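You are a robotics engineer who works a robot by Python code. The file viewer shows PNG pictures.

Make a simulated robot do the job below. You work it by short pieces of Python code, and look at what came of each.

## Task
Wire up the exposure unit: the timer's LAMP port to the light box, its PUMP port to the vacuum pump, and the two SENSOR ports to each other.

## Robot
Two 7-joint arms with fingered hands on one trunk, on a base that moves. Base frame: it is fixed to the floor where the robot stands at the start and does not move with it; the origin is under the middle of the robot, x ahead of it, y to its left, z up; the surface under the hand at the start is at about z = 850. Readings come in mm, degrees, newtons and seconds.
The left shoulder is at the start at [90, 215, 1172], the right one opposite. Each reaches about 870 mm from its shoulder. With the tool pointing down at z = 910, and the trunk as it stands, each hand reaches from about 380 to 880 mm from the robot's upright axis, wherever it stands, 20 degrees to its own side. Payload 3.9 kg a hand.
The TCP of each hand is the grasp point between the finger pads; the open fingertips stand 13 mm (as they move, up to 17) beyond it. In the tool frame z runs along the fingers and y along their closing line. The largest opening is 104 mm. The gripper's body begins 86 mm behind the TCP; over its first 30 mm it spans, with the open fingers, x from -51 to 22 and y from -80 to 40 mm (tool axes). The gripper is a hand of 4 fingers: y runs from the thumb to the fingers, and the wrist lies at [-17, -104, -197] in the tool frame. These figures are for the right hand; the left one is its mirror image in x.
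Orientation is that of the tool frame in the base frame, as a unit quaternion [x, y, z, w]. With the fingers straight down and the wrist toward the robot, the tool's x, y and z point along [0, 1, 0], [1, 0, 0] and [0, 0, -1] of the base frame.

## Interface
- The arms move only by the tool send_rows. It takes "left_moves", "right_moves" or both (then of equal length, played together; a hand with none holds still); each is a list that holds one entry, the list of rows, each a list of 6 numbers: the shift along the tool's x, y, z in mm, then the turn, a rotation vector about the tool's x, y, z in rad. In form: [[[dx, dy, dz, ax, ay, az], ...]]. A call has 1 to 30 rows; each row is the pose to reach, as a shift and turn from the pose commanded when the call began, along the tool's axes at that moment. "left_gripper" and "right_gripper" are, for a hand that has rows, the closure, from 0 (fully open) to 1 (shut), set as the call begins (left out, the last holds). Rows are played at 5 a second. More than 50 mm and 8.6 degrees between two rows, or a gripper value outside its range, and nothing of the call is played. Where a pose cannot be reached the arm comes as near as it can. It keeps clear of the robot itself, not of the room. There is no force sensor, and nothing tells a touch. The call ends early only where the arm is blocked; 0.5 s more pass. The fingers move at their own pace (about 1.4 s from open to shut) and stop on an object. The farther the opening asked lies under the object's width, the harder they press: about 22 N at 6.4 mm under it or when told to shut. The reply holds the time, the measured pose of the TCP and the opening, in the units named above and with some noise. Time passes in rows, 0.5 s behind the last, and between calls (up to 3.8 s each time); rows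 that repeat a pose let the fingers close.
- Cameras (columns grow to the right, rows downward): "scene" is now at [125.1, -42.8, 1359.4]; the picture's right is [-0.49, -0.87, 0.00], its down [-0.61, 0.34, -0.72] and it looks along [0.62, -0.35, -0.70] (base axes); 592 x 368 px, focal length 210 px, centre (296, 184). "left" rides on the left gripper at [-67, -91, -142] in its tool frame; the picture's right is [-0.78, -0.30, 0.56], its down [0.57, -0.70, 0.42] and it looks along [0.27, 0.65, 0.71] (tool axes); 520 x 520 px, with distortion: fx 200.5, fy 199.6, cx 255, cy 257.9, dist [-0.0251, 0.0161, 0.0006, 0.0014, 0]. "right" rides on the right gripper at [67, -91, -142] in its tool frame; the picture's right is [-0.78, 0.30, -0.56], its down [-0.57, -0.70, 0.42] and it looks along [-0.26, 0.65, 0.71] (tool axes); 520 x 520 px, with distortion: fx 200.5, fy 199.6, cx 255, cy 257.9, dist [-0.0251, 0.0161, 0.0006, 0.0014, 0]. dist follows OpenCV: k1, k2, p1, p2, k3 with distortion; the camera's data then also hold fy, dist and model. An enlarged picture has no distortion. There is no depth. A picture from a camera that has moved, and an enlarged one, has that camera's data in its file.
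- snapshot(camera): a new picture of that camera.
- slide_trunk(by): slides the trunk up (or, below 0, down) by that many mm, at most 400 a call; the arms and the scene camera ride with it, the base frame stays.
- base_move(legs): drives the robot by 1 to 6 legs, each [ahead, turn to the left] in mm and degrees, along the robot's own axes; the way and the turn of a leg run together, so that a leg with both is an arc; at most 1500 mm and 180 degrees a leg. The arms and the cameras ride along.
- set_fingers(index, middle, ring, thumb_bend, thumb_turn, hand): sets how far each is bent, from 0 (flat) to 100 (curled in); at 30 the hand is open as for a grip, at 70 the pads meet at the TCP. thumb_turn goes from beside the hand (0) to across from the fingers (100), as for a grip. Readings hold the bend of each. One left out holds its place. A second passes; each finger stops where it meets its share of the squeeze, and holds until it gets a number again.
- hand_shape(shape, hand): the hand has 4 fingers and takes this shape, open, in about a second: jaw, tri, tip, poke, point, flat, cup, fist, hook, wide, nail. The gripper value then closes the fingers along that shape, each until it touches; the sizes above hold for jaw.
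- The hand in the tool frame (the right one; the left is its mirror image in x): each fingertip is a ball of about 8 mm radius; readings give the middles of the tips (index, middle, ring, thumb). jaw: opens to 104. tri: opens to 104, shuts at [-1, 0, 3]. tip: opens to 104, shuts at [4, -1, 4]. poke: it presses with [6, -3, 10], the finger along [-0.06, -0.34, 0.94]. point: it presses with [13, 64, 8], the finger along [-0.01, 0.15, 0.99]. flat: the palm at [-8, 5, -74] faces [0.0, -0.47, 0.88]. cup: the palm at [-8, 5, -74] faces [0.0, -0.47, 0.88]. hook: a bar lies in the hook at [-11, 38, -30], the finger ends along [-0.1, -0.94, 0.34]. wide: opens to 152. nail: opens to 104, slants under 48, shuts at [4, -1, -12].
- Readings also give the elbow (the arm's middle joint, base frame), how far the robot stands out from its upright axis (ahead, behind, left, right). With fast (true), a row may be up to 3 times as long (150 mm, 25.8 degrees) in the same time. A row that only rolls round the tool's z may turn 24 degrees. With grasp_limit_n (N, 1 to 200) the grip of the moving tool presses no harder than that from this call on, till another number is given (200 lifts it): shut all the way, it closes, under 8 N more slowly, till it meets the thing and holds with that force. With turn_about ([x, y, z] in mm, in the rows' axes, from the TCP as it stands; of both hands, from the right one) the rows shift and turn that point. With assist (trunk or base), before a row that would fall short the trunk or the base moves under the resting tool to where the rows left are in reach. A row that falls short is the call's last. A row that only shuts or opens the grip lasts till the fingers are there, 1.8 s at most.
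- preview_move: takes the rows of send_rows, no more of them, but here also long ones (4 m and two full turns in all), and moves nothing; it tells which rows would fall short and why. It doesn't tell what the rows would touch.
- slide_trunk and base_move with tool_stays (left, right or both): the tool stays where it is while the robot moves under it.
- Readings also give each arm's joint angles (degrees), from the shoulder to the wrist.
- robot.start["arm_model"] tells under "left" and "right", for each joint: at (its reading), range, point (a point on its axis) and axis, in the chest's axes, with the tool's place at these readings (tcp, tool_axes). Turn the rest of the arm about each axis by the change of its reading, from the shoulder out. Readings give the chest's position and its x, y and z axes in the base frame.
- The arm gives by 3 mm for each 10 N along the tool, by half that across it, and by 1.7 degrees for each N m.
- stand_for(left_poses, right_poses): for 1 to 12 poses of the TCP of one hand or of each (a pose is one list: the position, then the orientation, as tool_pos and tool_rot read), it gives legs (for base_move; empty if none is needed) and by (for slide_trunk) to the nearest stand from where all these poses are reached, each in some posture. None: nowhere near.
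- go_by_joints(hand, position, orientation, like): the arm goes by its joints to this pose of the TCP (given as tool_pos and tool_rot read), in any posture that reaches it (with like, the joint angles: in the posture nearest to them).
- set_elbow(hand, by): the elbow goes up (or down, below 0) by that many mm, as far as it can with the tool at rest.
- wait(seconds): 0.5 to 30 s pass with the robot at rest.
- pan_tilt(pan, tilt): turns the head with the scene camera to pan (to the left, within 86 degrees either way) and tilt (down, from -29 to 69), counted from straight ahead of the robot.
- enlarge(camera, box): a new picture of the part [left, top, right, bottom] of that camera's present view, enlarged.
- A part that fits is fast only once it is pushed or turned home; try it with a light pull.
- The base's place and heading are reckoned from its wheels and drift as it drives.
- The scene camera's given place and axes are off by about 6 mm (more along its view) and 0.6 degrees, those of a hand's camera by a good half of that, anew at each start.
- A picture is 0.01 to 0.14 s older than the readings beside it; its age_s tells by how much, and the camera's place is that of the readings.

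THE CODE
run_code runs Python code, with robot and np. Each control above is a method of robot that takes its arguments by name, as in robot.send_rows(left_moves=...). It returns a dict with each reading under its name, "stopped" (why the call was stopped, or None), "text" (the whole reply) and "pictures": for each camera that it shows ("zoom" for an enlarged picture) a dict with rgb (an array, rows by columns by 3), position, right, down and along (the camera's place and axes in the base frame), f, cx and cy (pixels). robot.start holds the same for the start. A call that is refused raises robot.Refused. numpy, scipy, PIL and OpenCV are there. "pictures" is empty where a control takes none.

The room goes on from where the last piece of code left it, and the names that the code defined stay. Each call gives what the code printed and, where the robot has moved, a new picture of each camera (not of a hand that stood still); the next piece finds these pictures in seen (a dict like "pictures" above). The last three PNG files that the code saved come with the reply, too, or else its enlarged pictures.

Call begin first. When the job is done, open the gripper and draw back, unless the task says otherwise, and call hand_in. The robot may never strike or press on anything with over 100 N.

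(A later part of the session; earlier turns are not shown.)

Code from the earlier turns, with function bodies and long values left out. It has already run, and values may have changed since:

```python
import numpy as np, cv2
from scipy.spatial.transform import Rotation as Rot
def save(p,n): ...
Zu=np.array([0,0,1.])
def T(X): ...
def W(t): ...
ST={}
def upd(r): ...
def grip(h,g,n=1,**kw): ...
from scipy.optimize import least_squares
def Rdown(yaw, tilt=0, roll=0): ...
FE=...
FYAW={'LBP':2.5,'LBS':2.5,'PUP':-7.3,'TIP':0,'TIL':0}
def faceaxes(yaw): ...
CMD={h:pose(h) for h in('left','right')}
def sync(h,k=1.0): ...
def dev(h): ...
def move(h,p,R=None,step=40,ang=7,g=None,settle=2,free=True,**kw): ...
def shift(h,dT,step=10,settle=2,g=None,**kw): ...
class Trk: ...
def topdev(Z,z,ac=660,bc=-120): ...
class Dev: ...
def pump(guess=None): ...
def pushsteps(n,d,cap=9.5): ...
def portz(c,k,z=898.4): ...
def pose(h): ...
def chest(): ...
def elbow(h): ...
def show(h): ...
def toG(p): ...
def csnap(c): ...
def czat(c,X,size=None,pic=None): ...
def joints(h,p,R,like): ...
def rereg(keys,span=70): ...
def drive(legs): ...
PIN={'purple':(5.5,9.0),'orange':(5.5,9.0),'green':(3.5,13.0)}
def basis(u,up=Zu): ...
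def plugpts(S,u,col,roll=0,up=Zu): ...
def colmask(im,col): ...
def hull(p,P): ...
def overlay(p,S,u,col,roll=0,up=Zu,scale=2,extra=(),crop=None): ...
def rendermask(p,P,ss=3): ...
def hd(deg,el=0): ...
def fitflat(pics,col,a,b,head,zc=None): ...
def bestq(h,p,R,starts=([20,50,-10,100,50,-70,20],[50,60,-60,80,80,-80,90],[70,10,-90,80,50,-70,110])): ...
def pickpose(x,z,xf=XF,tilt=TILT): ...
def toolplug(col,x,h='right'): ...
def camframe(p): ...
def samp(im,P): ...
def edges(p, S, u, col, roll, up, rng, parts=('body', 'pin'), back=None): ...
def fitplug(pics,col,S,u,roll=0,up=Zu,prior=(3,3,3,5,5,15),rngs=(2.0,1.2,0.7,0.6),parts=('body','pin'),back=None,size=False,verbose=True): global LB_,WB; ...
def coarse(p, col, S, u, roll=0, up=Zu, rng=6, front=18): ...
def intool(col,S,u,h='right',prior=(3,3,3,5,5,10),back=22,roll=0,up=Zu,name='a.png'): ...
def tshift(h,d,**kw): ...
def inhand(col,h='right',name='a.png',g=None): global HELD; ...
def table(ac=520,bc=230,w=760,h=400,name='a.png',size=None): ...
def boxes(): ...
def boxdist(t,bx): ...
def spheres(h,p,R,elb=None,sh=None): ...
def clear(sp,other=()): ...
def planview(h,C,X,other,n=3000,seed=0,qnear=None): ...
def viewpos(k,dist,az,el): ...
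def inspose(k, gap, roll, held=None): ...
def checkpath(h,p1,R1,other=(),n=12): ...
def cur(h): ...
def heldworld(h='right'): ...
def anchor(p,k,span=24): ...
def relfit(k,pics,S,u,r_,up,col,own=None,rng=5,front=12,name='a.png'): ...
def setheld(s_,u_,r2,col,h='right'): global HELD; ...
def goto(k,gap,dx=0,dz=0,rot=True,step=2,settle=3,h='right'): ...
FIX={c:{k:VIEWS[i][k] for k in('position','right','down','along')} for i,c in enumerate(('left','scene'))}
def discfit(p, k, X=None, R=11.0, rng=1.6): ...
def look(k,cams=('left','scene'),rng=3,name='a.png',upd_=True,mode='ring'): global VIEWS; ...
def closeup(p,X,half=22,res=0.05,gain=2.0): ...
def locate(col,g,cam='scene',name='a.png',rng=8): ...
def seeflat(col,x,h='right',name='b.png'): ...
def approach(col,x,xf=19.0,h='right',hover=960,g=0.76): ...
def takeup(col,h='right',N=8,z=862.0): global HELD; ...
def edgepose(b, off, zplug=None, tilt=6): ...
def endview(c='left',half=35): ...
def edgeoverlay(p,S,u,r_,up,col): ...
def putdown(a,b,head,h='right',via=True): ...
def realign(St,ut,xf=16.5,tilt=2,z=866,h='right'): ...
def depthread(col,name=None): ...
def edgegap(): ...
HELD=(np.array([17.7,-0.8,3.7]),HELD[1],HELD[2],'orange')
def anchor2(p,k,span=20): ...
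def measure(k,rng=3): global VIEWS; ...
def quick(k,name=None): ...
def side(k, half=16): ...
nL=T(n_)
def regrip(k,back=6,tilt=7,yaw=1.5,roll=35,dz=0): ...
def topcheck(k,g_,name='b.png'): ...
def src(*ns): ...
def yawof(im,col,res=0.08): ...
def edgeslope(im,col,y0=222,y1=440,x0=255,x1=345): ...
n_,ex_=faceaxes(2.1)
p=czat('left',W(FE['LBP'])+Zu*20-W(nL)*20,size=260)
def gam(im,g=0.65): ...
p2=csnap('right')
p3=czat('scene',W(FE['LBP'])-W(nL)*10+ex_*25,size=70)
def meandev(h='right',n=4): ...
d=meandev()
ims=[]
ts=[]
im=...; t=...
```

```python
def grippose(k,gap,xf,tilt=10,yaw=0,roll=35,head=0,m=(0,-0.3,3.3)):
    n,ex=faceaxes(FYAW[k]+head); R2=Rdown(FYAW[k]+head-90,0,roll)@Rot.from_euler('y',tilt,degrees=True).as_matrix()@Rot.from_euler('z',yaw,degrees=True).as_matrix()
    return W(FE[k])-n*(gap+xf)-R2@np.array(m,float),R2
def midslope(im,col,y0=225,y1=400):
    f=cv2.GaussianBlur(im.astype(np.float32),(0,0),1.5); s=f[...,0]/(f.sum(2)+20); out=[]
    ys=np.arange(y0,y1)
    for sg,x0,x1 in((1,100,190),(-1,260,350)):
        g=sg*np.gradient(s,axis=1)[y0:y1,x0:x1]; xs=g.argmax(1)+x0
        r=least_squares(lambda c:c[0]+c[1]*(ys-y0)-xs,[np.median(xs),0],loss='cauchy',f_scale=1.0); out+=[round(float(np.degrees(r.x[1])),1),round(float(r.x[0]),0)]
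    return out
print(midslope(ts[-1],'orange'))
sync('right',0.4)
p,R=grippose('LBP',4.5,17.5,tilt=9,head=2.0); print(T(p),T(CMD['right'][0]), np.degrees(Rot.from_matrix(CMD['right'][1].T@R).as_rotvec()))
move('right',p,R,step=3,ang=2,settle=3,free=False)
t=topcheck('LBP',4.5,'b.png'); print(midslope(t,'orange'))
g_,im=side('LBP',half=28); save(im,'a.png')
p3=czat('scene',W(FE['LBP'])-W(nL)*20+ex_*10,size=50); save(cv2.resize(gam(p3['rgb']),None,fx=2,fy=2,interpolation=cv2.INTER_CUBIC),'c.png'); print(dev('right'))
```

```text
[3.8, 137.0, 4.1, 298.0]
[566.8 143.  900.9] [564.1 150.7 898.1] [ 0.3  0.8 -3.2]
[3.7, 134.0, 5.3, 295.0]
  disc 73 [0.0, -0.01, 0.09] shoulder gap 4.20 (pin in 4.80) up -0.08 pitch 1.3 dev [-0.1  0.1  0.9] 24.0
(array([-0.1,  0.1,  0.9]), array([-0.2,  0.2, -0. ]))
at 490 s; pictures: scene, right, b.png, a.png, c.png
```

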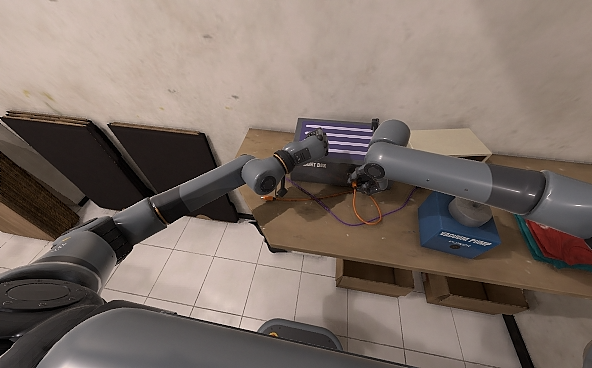

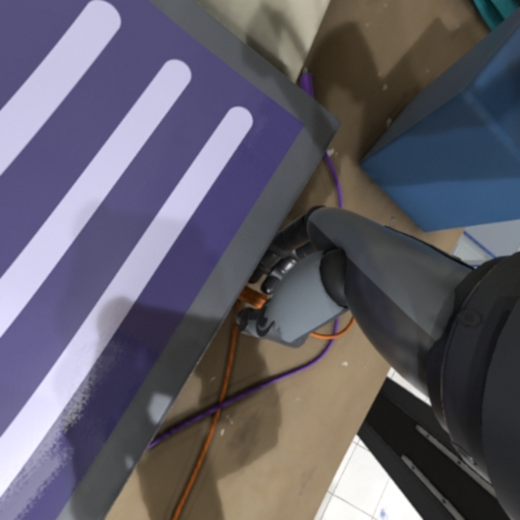

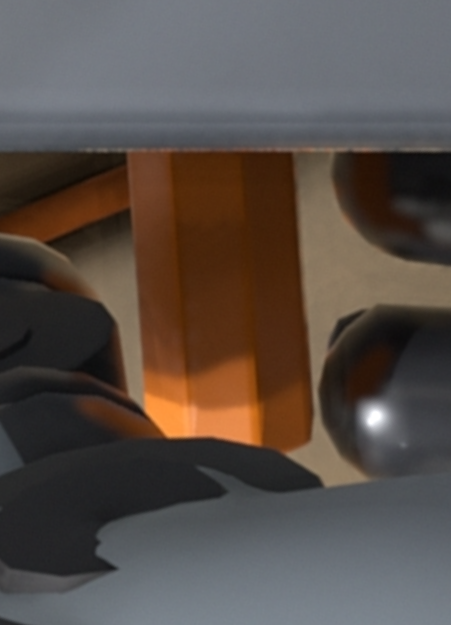

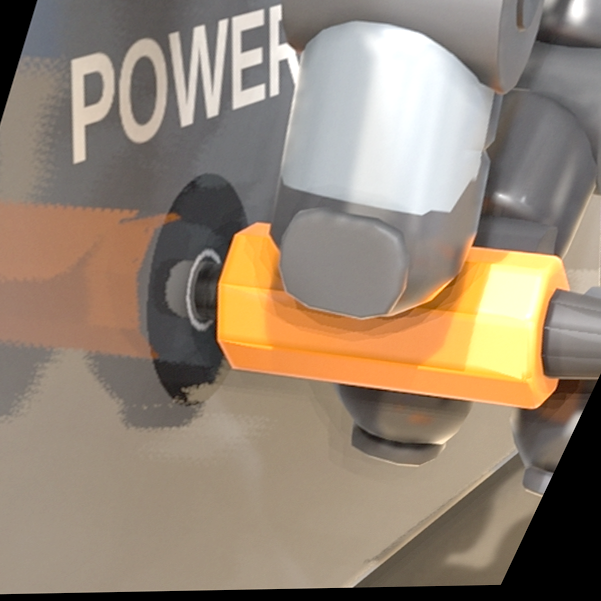

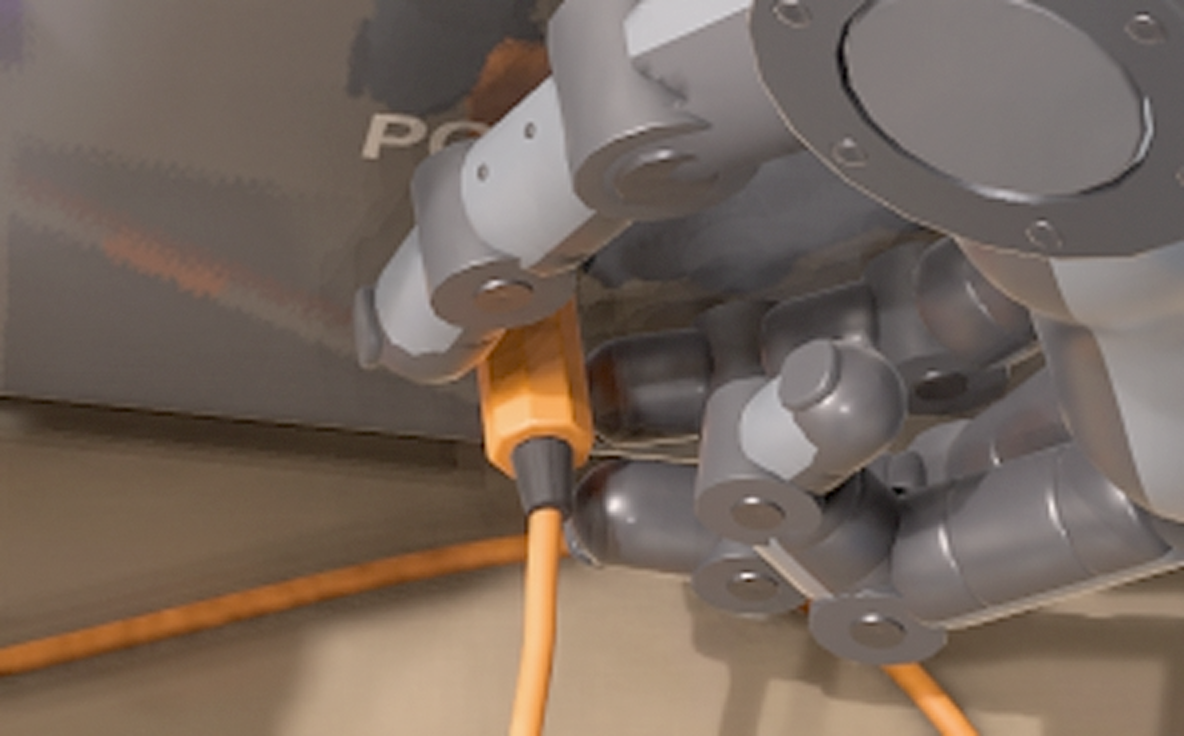

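```python
grip('right',1.0,n=6,grasp_limit_n=10)
def look2(k='LBP',half=16):
    g_,im=side(k,half); t=topcheck(k,g_,'b.png'); print('   ',midslope(t,HELD[3],170,330),ST['right_fingertips'][:2],ST['right_fingertips'][3]); return im,t
L=[look2()]
for d in (1.2,1.2,1.2):
    shift('right',T(-ex_*d),settle=3); L.append(look2())
save(np.hstack([l[0] for l in L[::3]]),'a.png'); save(np.hstack([l[1] for l in L]),'b.png')
```

```text
disc 67 [-0.0, 0.12, 0.09] shoulder gap 4.15 (pin in 4.85) up -0.04 pitch 0.2 dev [-0.1  0.1  0.8] 9.3
    [-2.0, 154.0, -3.4, 282.0] [[8.2, 9.7, 4.8], [-10.5, 11.4, 4.9]] [-0.4, -16.0, 3.2]
  disc 67 [-0.02, 0.58, 0.1] shoulder gap 4.07 (pin in 4.93) up -0.09 pitch 0.2 dev [-0.6 -2.2 -0.1] 9.3
    [-3.0, 155.0, -4.5, 283.0] [[8.2, 9.7, 4.8], [-10.5, 11.4, 4.9]] [-0.4, -16.0, 3.2]
  disc 67 [-0.01, 0.3, 0.16] shoulder gap 4.08 (pin in 4.92) up -0.19 pitch 0.2 dev [-1.4 -1.2  0.4] 9.3
    [-4.3, 132.0, 0.0, 291.0] [[8.2, 9.7, 4.8], [-10.5, 11.4, 4.9]] [0.3, -13.6, 1.4]
  disc 67 [-0.04, 1.0, 0.17] shoulder gap 3.98 (pin in 5.02) up -0.23 pitch 0.3 dev [-1.5 -2.   0.5] 9.4
    [-7.0, 145.0, -3.6, 268.0] [[8.2, 9.7, 4.8], [-10.5, 11.4, 4.9]] [0.3, -13.6, 1.4]
at 495 s; pictures: scene, right, a.png, b.png
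```

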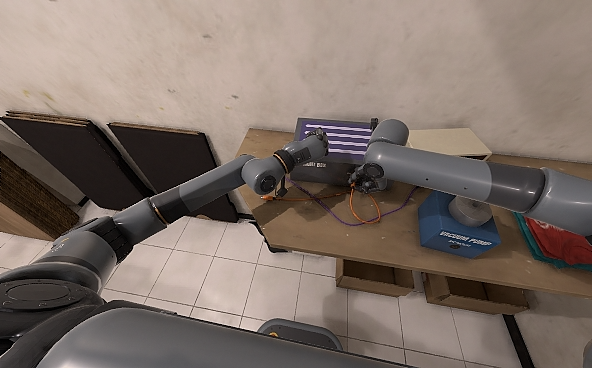

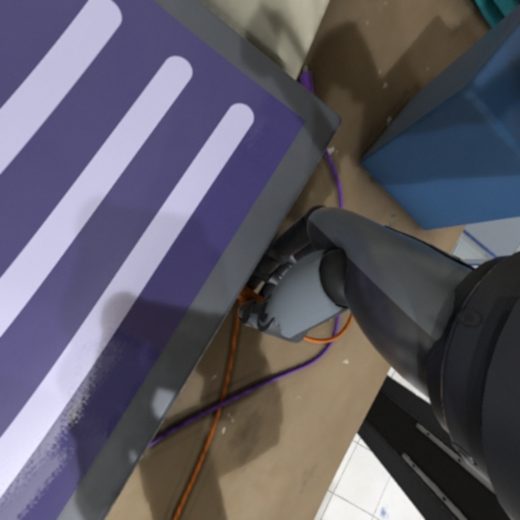

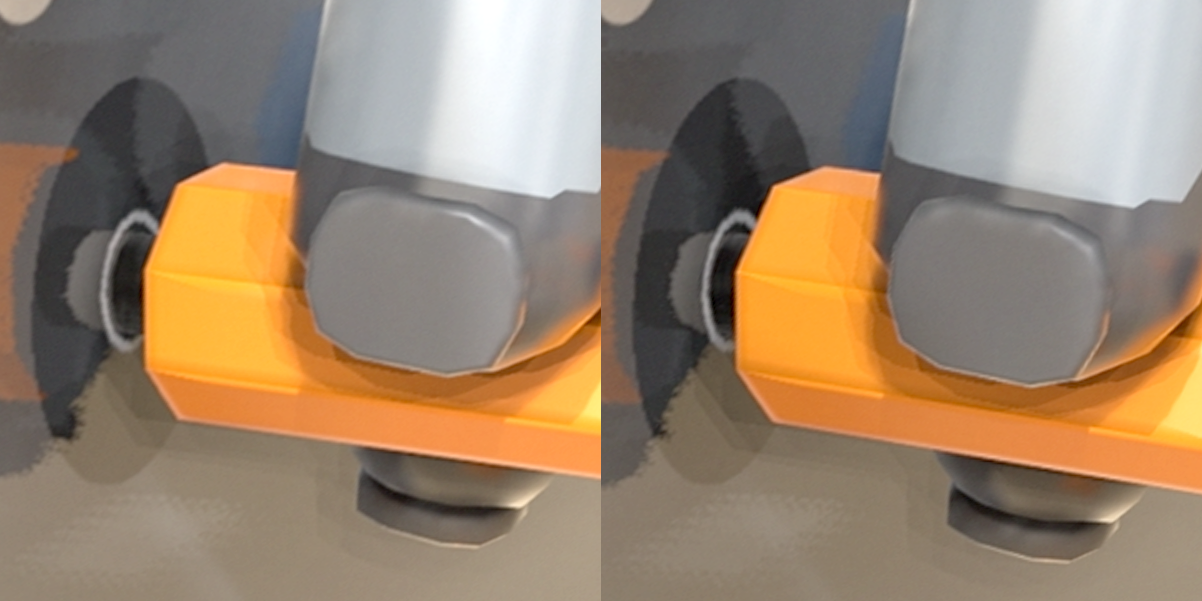

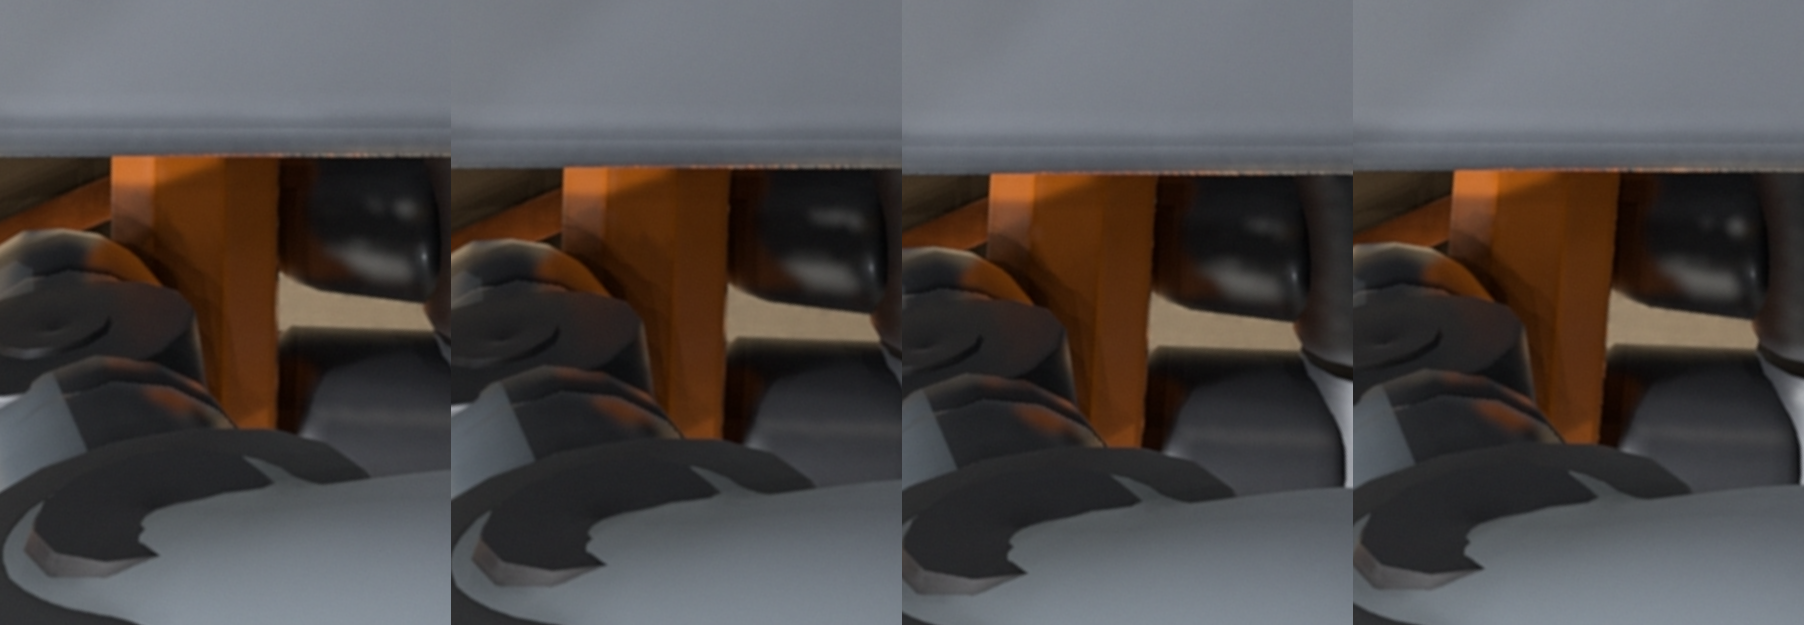

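```python
def shearyaw(im,col):
    f=cv2.GaussianBlur(im.astype(np.float32),(0,0),1.5); m=(colmask(im,col)>0.5).astype(np.uint8) if colmask(im,col).max()<=1.01 else (colmask(im,col)>127).astype(np.uint8)
    m=cv2.dilate(m,np.ones((1,9),np.uint8)); m=cv2.erode(m,np.ones((15,1),np.uint8)).astype(np.float32)
    L=np.log(f+12); g=np.clip(np.gradient(L,axis=1),-0.04,0.04)*m[...,None]; H,Wd=m.shape; sc=[]; ths=np.arange(-8,8.01,0.2)
    for th in ths:
        M=np.float32([[1,-np.tan(np.radians(th)),np.tan(np.radians(th))*300],[0,1,0]]); w=cv2.warpAffine(g,M,(Wd,H)); sc.append((w.sum(0)**2).sum())
    return round(float(ths[int(np.argmax(sc))]),1)
print([shearyaw(l[1],'orange') for l in L],[shearyaw(t,'orange') for t in ts])
def look2(k='LBP',half=16):
    g_,im=side(k,half); t=topcheck(k,g_,'b.png'); y=shearyaw(t,HELD[3]); print('    yaw',y,ST['right_fingertips'][:2],ST['right_fingertips'][3]); return im,t,g_,y
shift('right',T(ex_*3.0),step=1.5,settle=3); L=[look2()]
grip('right',1.0,n=4,grasp_limit_n=200); L.append(look2())
save(np.hstack([l[0] for l in L]),'a.png'); save(np.hstack([l[1] for l in L]),'b.png')
```

```text
[0.0, -1.4, -3.0, -4.4] [4.0, 4.0, 4.0, 4.0]
  disc 66 [-0.0, 0.12, 0.06] shoulder gap 4.22 (pin in 4.78) up -0.18 pitch 0.6 dev [-0.6 -0.3  0.2] 9.2
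    yaw -1.8 [[8.2, 9.7, 4.8], [-10.5, 11.4, 4.9]] [0.2, -15.0, 2.0]
  disc 70 [-0.02, 0.53, 0.05] shoulder gap 4.25 (pin in 4.75) up -0.16 pitch 0.8 dev [-0.6 -0.6  0.4] 6.5
    yaw -1.0 [[8.2, 9.7, 4.8], [-10.8, 10.4, 4.5]] [-0.4, -14.5, 3.4]
at 497 s; pictures: scene, a.png, b.png
```

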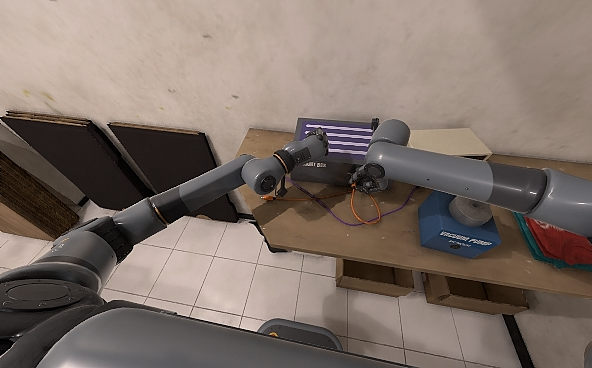

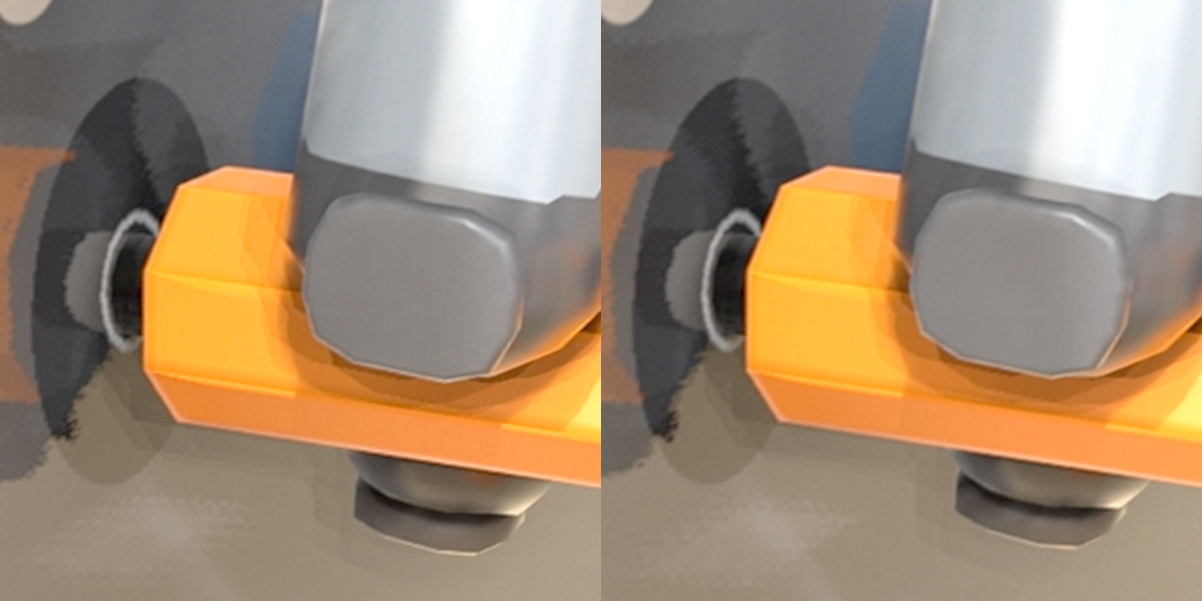

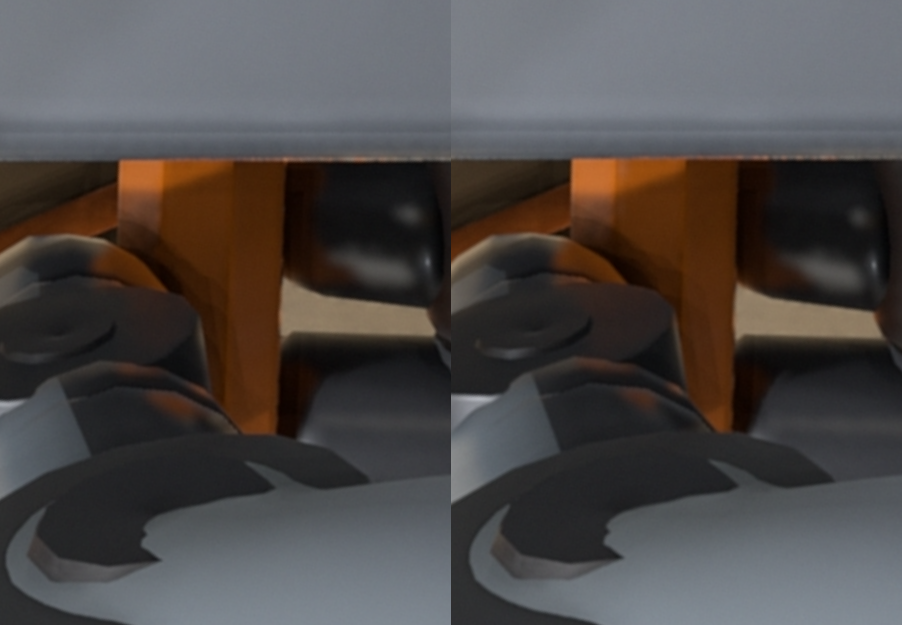

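```python
L=[];y=-1.0
for i in range(4):
    shift('right',T(n_*1.3-ex_*(0.3+np.clip(0.3*y,-0.6,0.6))+Zu*0.15),settle=3); L.append(look2()); y=L[-1][3]
save(np.hstack([l[0] for l in L[1::2]]),'a.png'); save(np.hstack([l[1] for l in L]),'b.png')
```

```text
disc 70 [-0.04, 1.19, 0.03] shoulder gap 4.29 (pin in 4.71) up -0.16 pitch 0.8 dev [-1.8 -0.7  0.3] 6.5
    yaw -1.0 [[8.2, 9.7, 4.8], [-10.8, 10.4, 4.5]] [0.5, -14.1, 1.5]
  disc 70 [-0.04, 1.19, 0.01] shoulder gap 4.26 (pin in 4.74) up -0.17 pitch 0.8 dev [-3.  -0.7  0.1] 6.5
    yaw -1.0 [[8.2, 9.7, 4.8], [-10.8, 10.4, 4.5]] [0.5, -14.1, 1.5]
dev right [-4.4 -1.   0.7] [-0.2  0.3 -0.1]
  disc 74 [-0.08, 2.1, -0.06] shoulder gap 0.88 (pin in 8.12) up -0.08 pitch 2.4 dev [-4.4 -1.   0.7] 5.9
    yaw 0.0 [[8.4, 9.8, 4.0], [-10.8, 10.4, 4.5]] [-1.0, -14.5, 2.2]
dev right [-5.  -2.8 -0.3] [-0.2  0.4  0.1]
  disc 70 [-0.1, 2.76, -0.1] shoulder gap 0.14 (pin in 8.86) up -0.16 pitch 2.9 dev [-5.  -2.8 -0.3] 5.8
    yaw 1.4 [[8.4, 9.8, 4.0], [-10.8, 10.4, 4.5]] [-1.0, -14.5, 2.2]
at 501 s; pictures: scene, a.png, b.png
```

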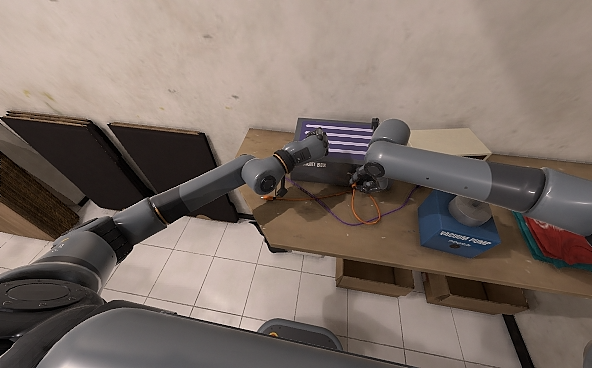

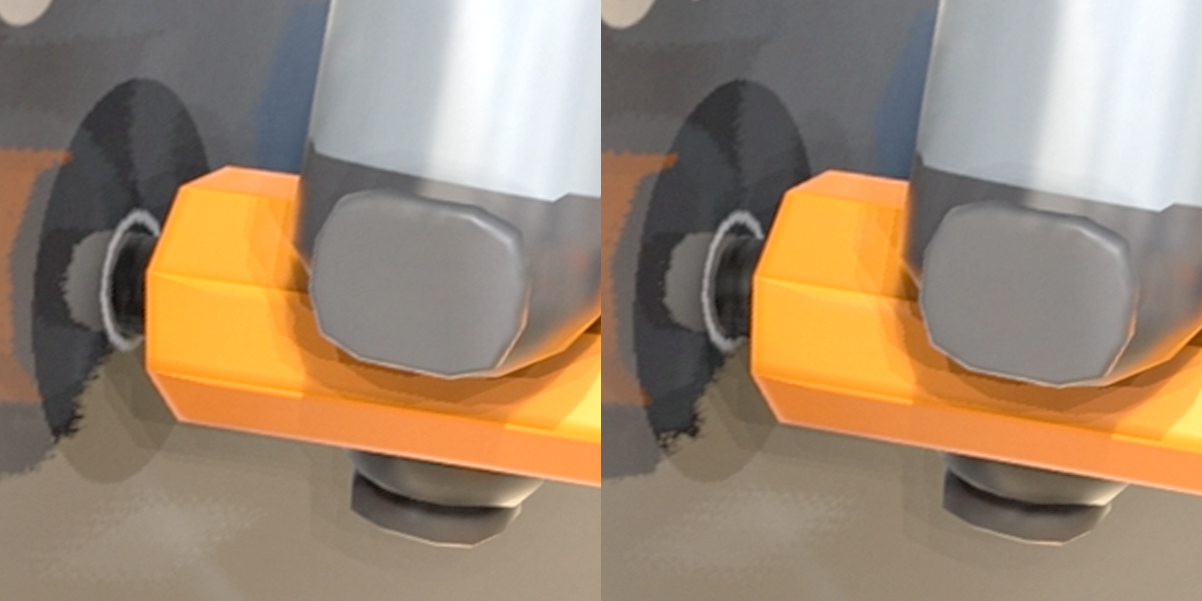

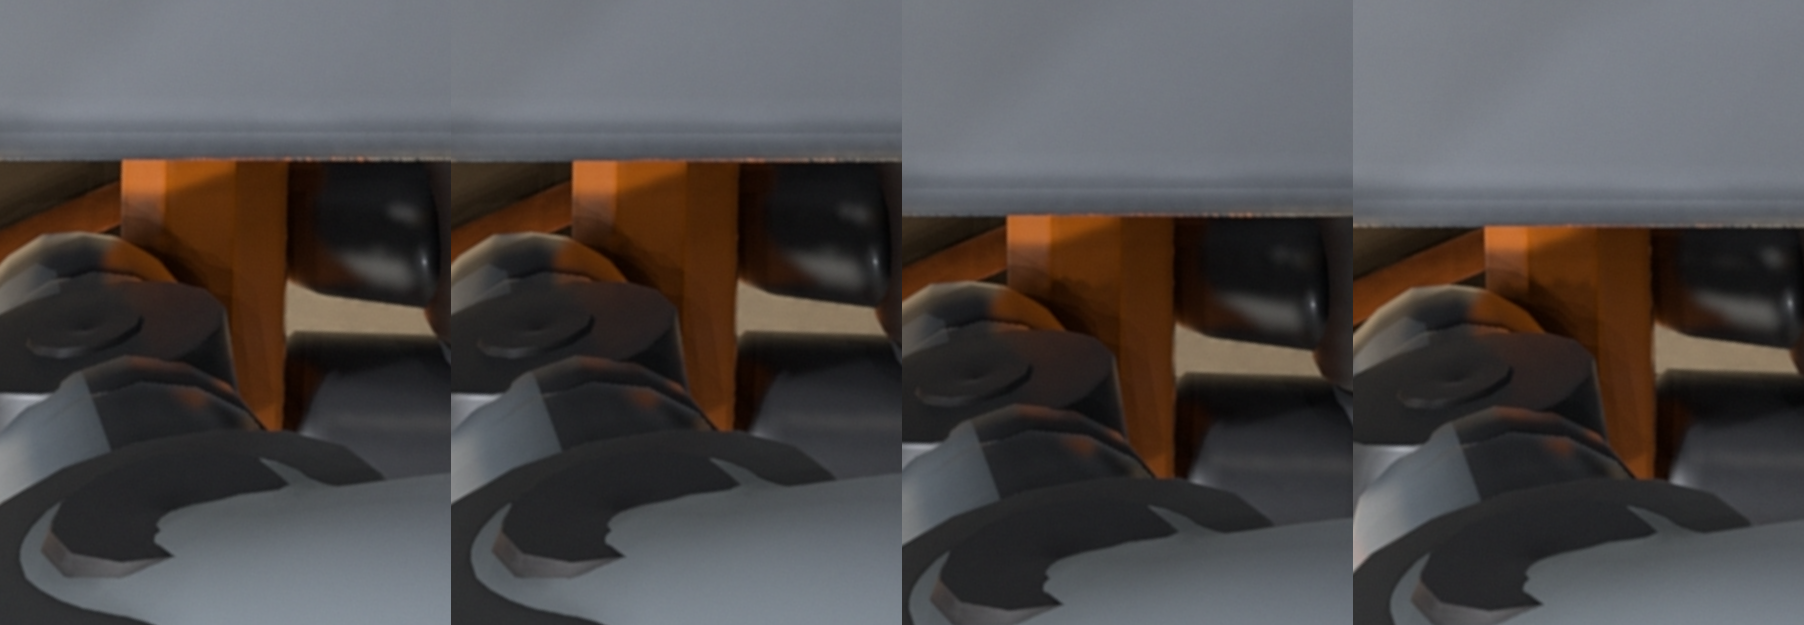

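```python
def side(k,half=16,g0=None,rng=2.5):
    S,u,r_,up,col=heldworld(); n,ex=faceaxes(FYAW[k]); p=czat('left',W(FE[k])-n*12); q=dict(p); q.update(FIX['left']); d,m=discfit(q,k)
    if m>20: q['position']=q['position']-d
    g0=GAP[0] if g0 is None else g0; S=W(FE[k])-n*g0
    s1=coarse(q,col,S,n,r_,up,rng=rng,front=6); s_,u_,r2=fitplug([q],col,s1,n,r_,up,prior=(3,3,3,0.5,3,5),rngs=(1.2,0.7,0.6),parts=('body',),verbose=False)
    o=q['position']; dd=s_-o; s2=o+dd*((W(FE[k])-o)@ex)/(dd@ex); e=s2-W(FE[k]); GAP[0]=-e@n
    print('  disc',m,np.round(T(d),2).tolist(),'gap %.2f (in %.2f) up %.2f pitch %.1f'%(-e@n,PIN[col][1]+e@n,e[2],np.degrees(u_[2])),'dev',dev('right')[0],ST['right_gripper_width'])
    return -e@n,closeup(q,W(FE[k])-n*10,half=half,res=half/300,gain=2.2)
GAP=[4.3]
L=[]
shift('right',T(-n_*4.6+ex_*1.0-Zu*0.4),step=1.5,settle=3); L.append(look2())
for i in range(3):
    shift('right',T(-n_*1.0),settle=3); L.append(look2())
save(np.hstack([l[0][:,:450] for l in L]),'a.png'); save(np.hstack([l[1] for l in L]),'b.png')
```

```text
disc 69 [0.01, -0.2, -0.02] gap 4.17 (in 4.83) up -0.10 pitch 0.5 dev [-1.3  0.   0.5] 5.8
    yaw -0.4 [[8.4, 9.8, 4.0], [-10.8, 10.4, 4.5]] [1.5, -14.3, 2.3]
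  disc 72 [0.01, -0.32, 0.07] gap 4.16 (in 4.84) up -0.05 pitch 0.7 dev [-0.5 -0.3  0.6] 5.8
    yaw 0.0 [[8.4, 9.8, 4.0], [-10.8, 10.4, 4.5]] [1.5, -14.3, 2.3]
  disc 71 [0.01, -0.35, 0.06] gap 4.26 (in 4.74) up -0.08 pitch 0.9 dev [ 0.6 -0.3  0.4] 5.8
    yaw 0.6 [[8.4, 9.8, 4.0], [-10.8, 10.4, 4.5]] [1.5, -14.3, 2.3]
  disc 70 [0.02, -0.54, 0.13] gap 4.20 (in 4.80) up -0.18 pitch 1.3 dev [1.3 0.1 0.4] 5.8
    yaw -0.6 [[8.4, 9.8, 4.0], [-10.8, 10.4, 4.5]] [1.5, -14.3, 2.3]
at 505 s; pictures: scene, a.png, b.png
```

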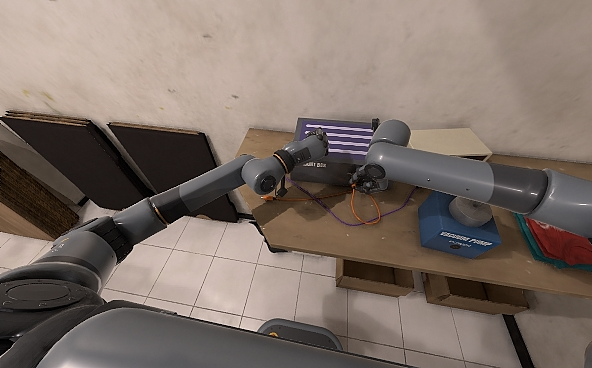

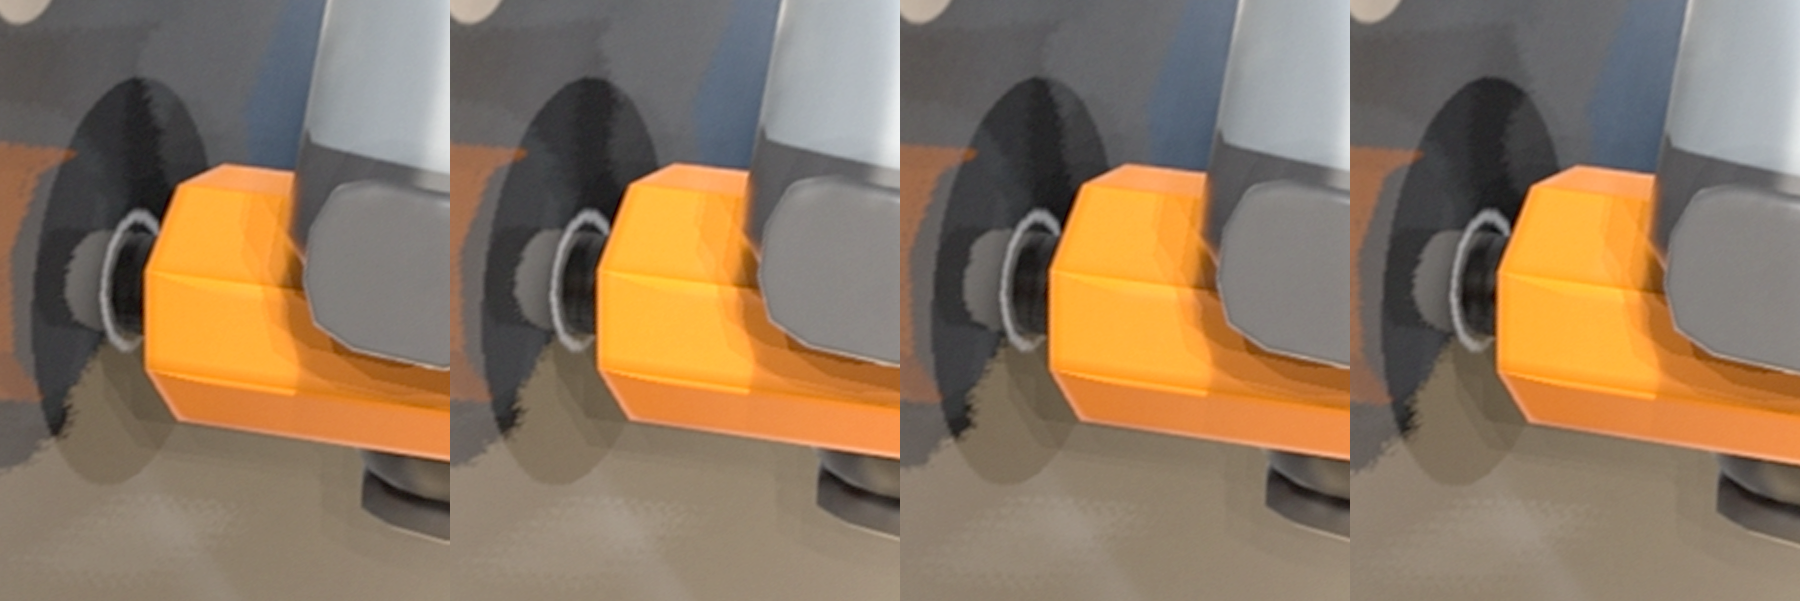

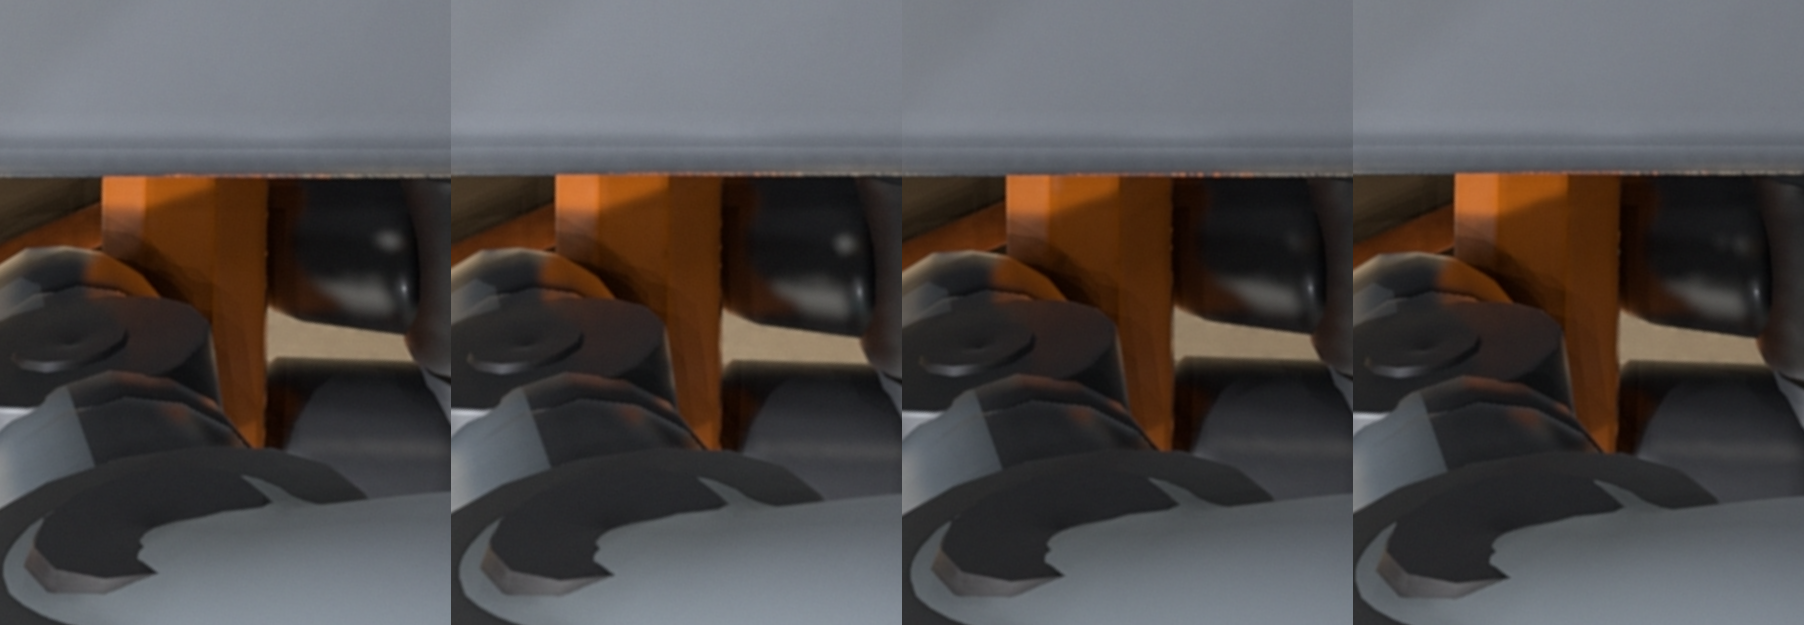

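```python
L=[]
for i in range(4):
    shift('right',T(-n_*0.8),settle=3); L.append(look2())
    if L[-1][2]>5.0: break
save(np.hstack([l[0][:,:450] for l in L]),'a.png'); save(np.hstack([l[1] for l in L]),'b.png')
```

```text
disc 72 [0.03, -0.78, 0.11] gap 5.05 (in 3.95) up -0.15 pitch 1.2 dev [ 0.2 -0.2  0.5] 5.8
    yaw 0.0 [[8.4, 9.8, 4.0], [-10.8, 10.4, 4.5]] [1.5, -14.3, 2.3]
at 506 s; pictures: scene, a.png, b.png
```

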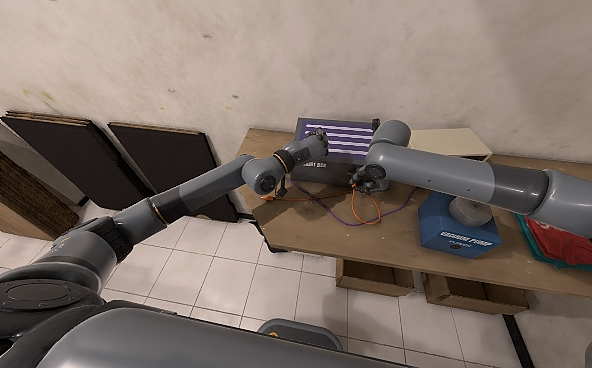

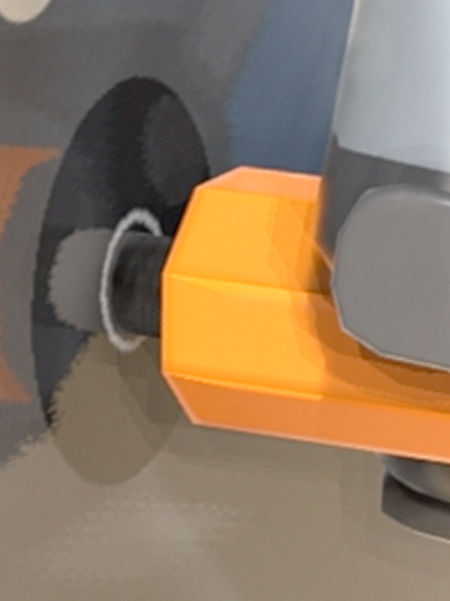

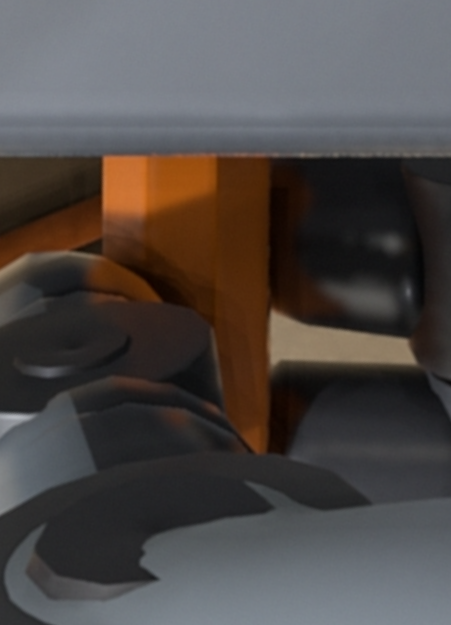

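```python
L=[];y=0
for i,st in enumerate([2.0,1.5,1.2,1.2,1.2,1.2,1.2,1.2]):
    comp=0 if i<1 else 1
    shift('right',T(n_*st-ex_*(0.15*comp+np.clip(0.25*y,-0.5,0.5))+Zu*0.3*comp),settle=3); L.append(look2()); y=L[-1][3]
    if L[-1][2]<3.3: break
save(np.hstack([l[0][:,:450] for l in L[-4:]]),'a.png'); save(np.hstack([l[1] for l in L[-4:]]),'b.png')
```

```text
disc 73 [0.01, -0.23, 0.12] gap 5.26 (in 3.74) up -0.42 pitch 2.8 dev [ 0.1 -0.5  0.5] 5.4
    yaw 0.0 [[8.4, 9.8, 4.0], [-10.1, 10.3, 3.8]] [-0.1, -13.8, 1.8]
  disc 72 [-0.04, 1.13, 0.1] gap 5.25 (in 3.75) up -0.48 pitch 3.0 dev [-1.1 -0.6  0.1] 5.3
    yaw 0.0 [[8.4, 9.8, 4.0], [-10.1, 10.3, 3.8]] [-1.0, -14.9, 2.1]
  disc 68 [-0.07, 2.01, -0.06] gap 5.09 (in 3.91) up -0.37 pitch 2.3 dev [-1.8  0.6 -0.2] 5.9
    yaw 0.0 [[8.4, 9.8, 4.0], [-10.5, 10.5, 4.2]] [0.3, -13.8, 2.6]
  disc 69 [-0.11, 2.94, -0.06] gap 4.59 (in 4.41) up -0.44 pitch 2.5 dev [-2.8 -1.8 -0.6] 5.9
    yaw -0.8 [[8.4, 9.8, 4.0], [-10.5, 10.5, 4.2]] [0.3, -13.8, 2.6]
dev right [-3.7 -1.9 -0.4] [-0.   0.3 -0.1]
  disc 70 [-0.11, 2.9, -0.14] gap 4.38 (in 4.62) up -0.31 pitch 1.8 dev [-3.7 -1.9 -0.4] 5.9
    yaw -0.6 [[8.4, 9.8, 4.0], [-10.5, 10.5, 4.2]] [0.3, -13.8, 2.6]
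dev right [-5.7 -0.6 -1.3] [-0.2  0.4 -0. ]
  disc 69 [-0.12, 3.24, -0.09] gap 3.96 (in 5.04) up -0.26 pitch 1.5 dev [-5.7 -0.6 -1.3] 5.9
    yaw -0.6 [[8.4, 9.8, 4.0], [-10.5, 10.5, 4.2]] [0.3, -13.8, 2.6]
dev right [-6.5 -0.9 -1.4] [-0.3  0.5  0.1]
  disc 11 [-0.06, 1.54, 0.22] gap 2.07 (in 6.93) up -1.25 pitch 1.1 dev [-6.5 -0.9 -1.4] 6.0
    yaw 0.0 [[8.4, 9.8, 4.0], [-10.5, 10.5, 4.2]] [0.3, -13.8, 2.6]
at 513 s; pictures: scene, a.png, b.png
```

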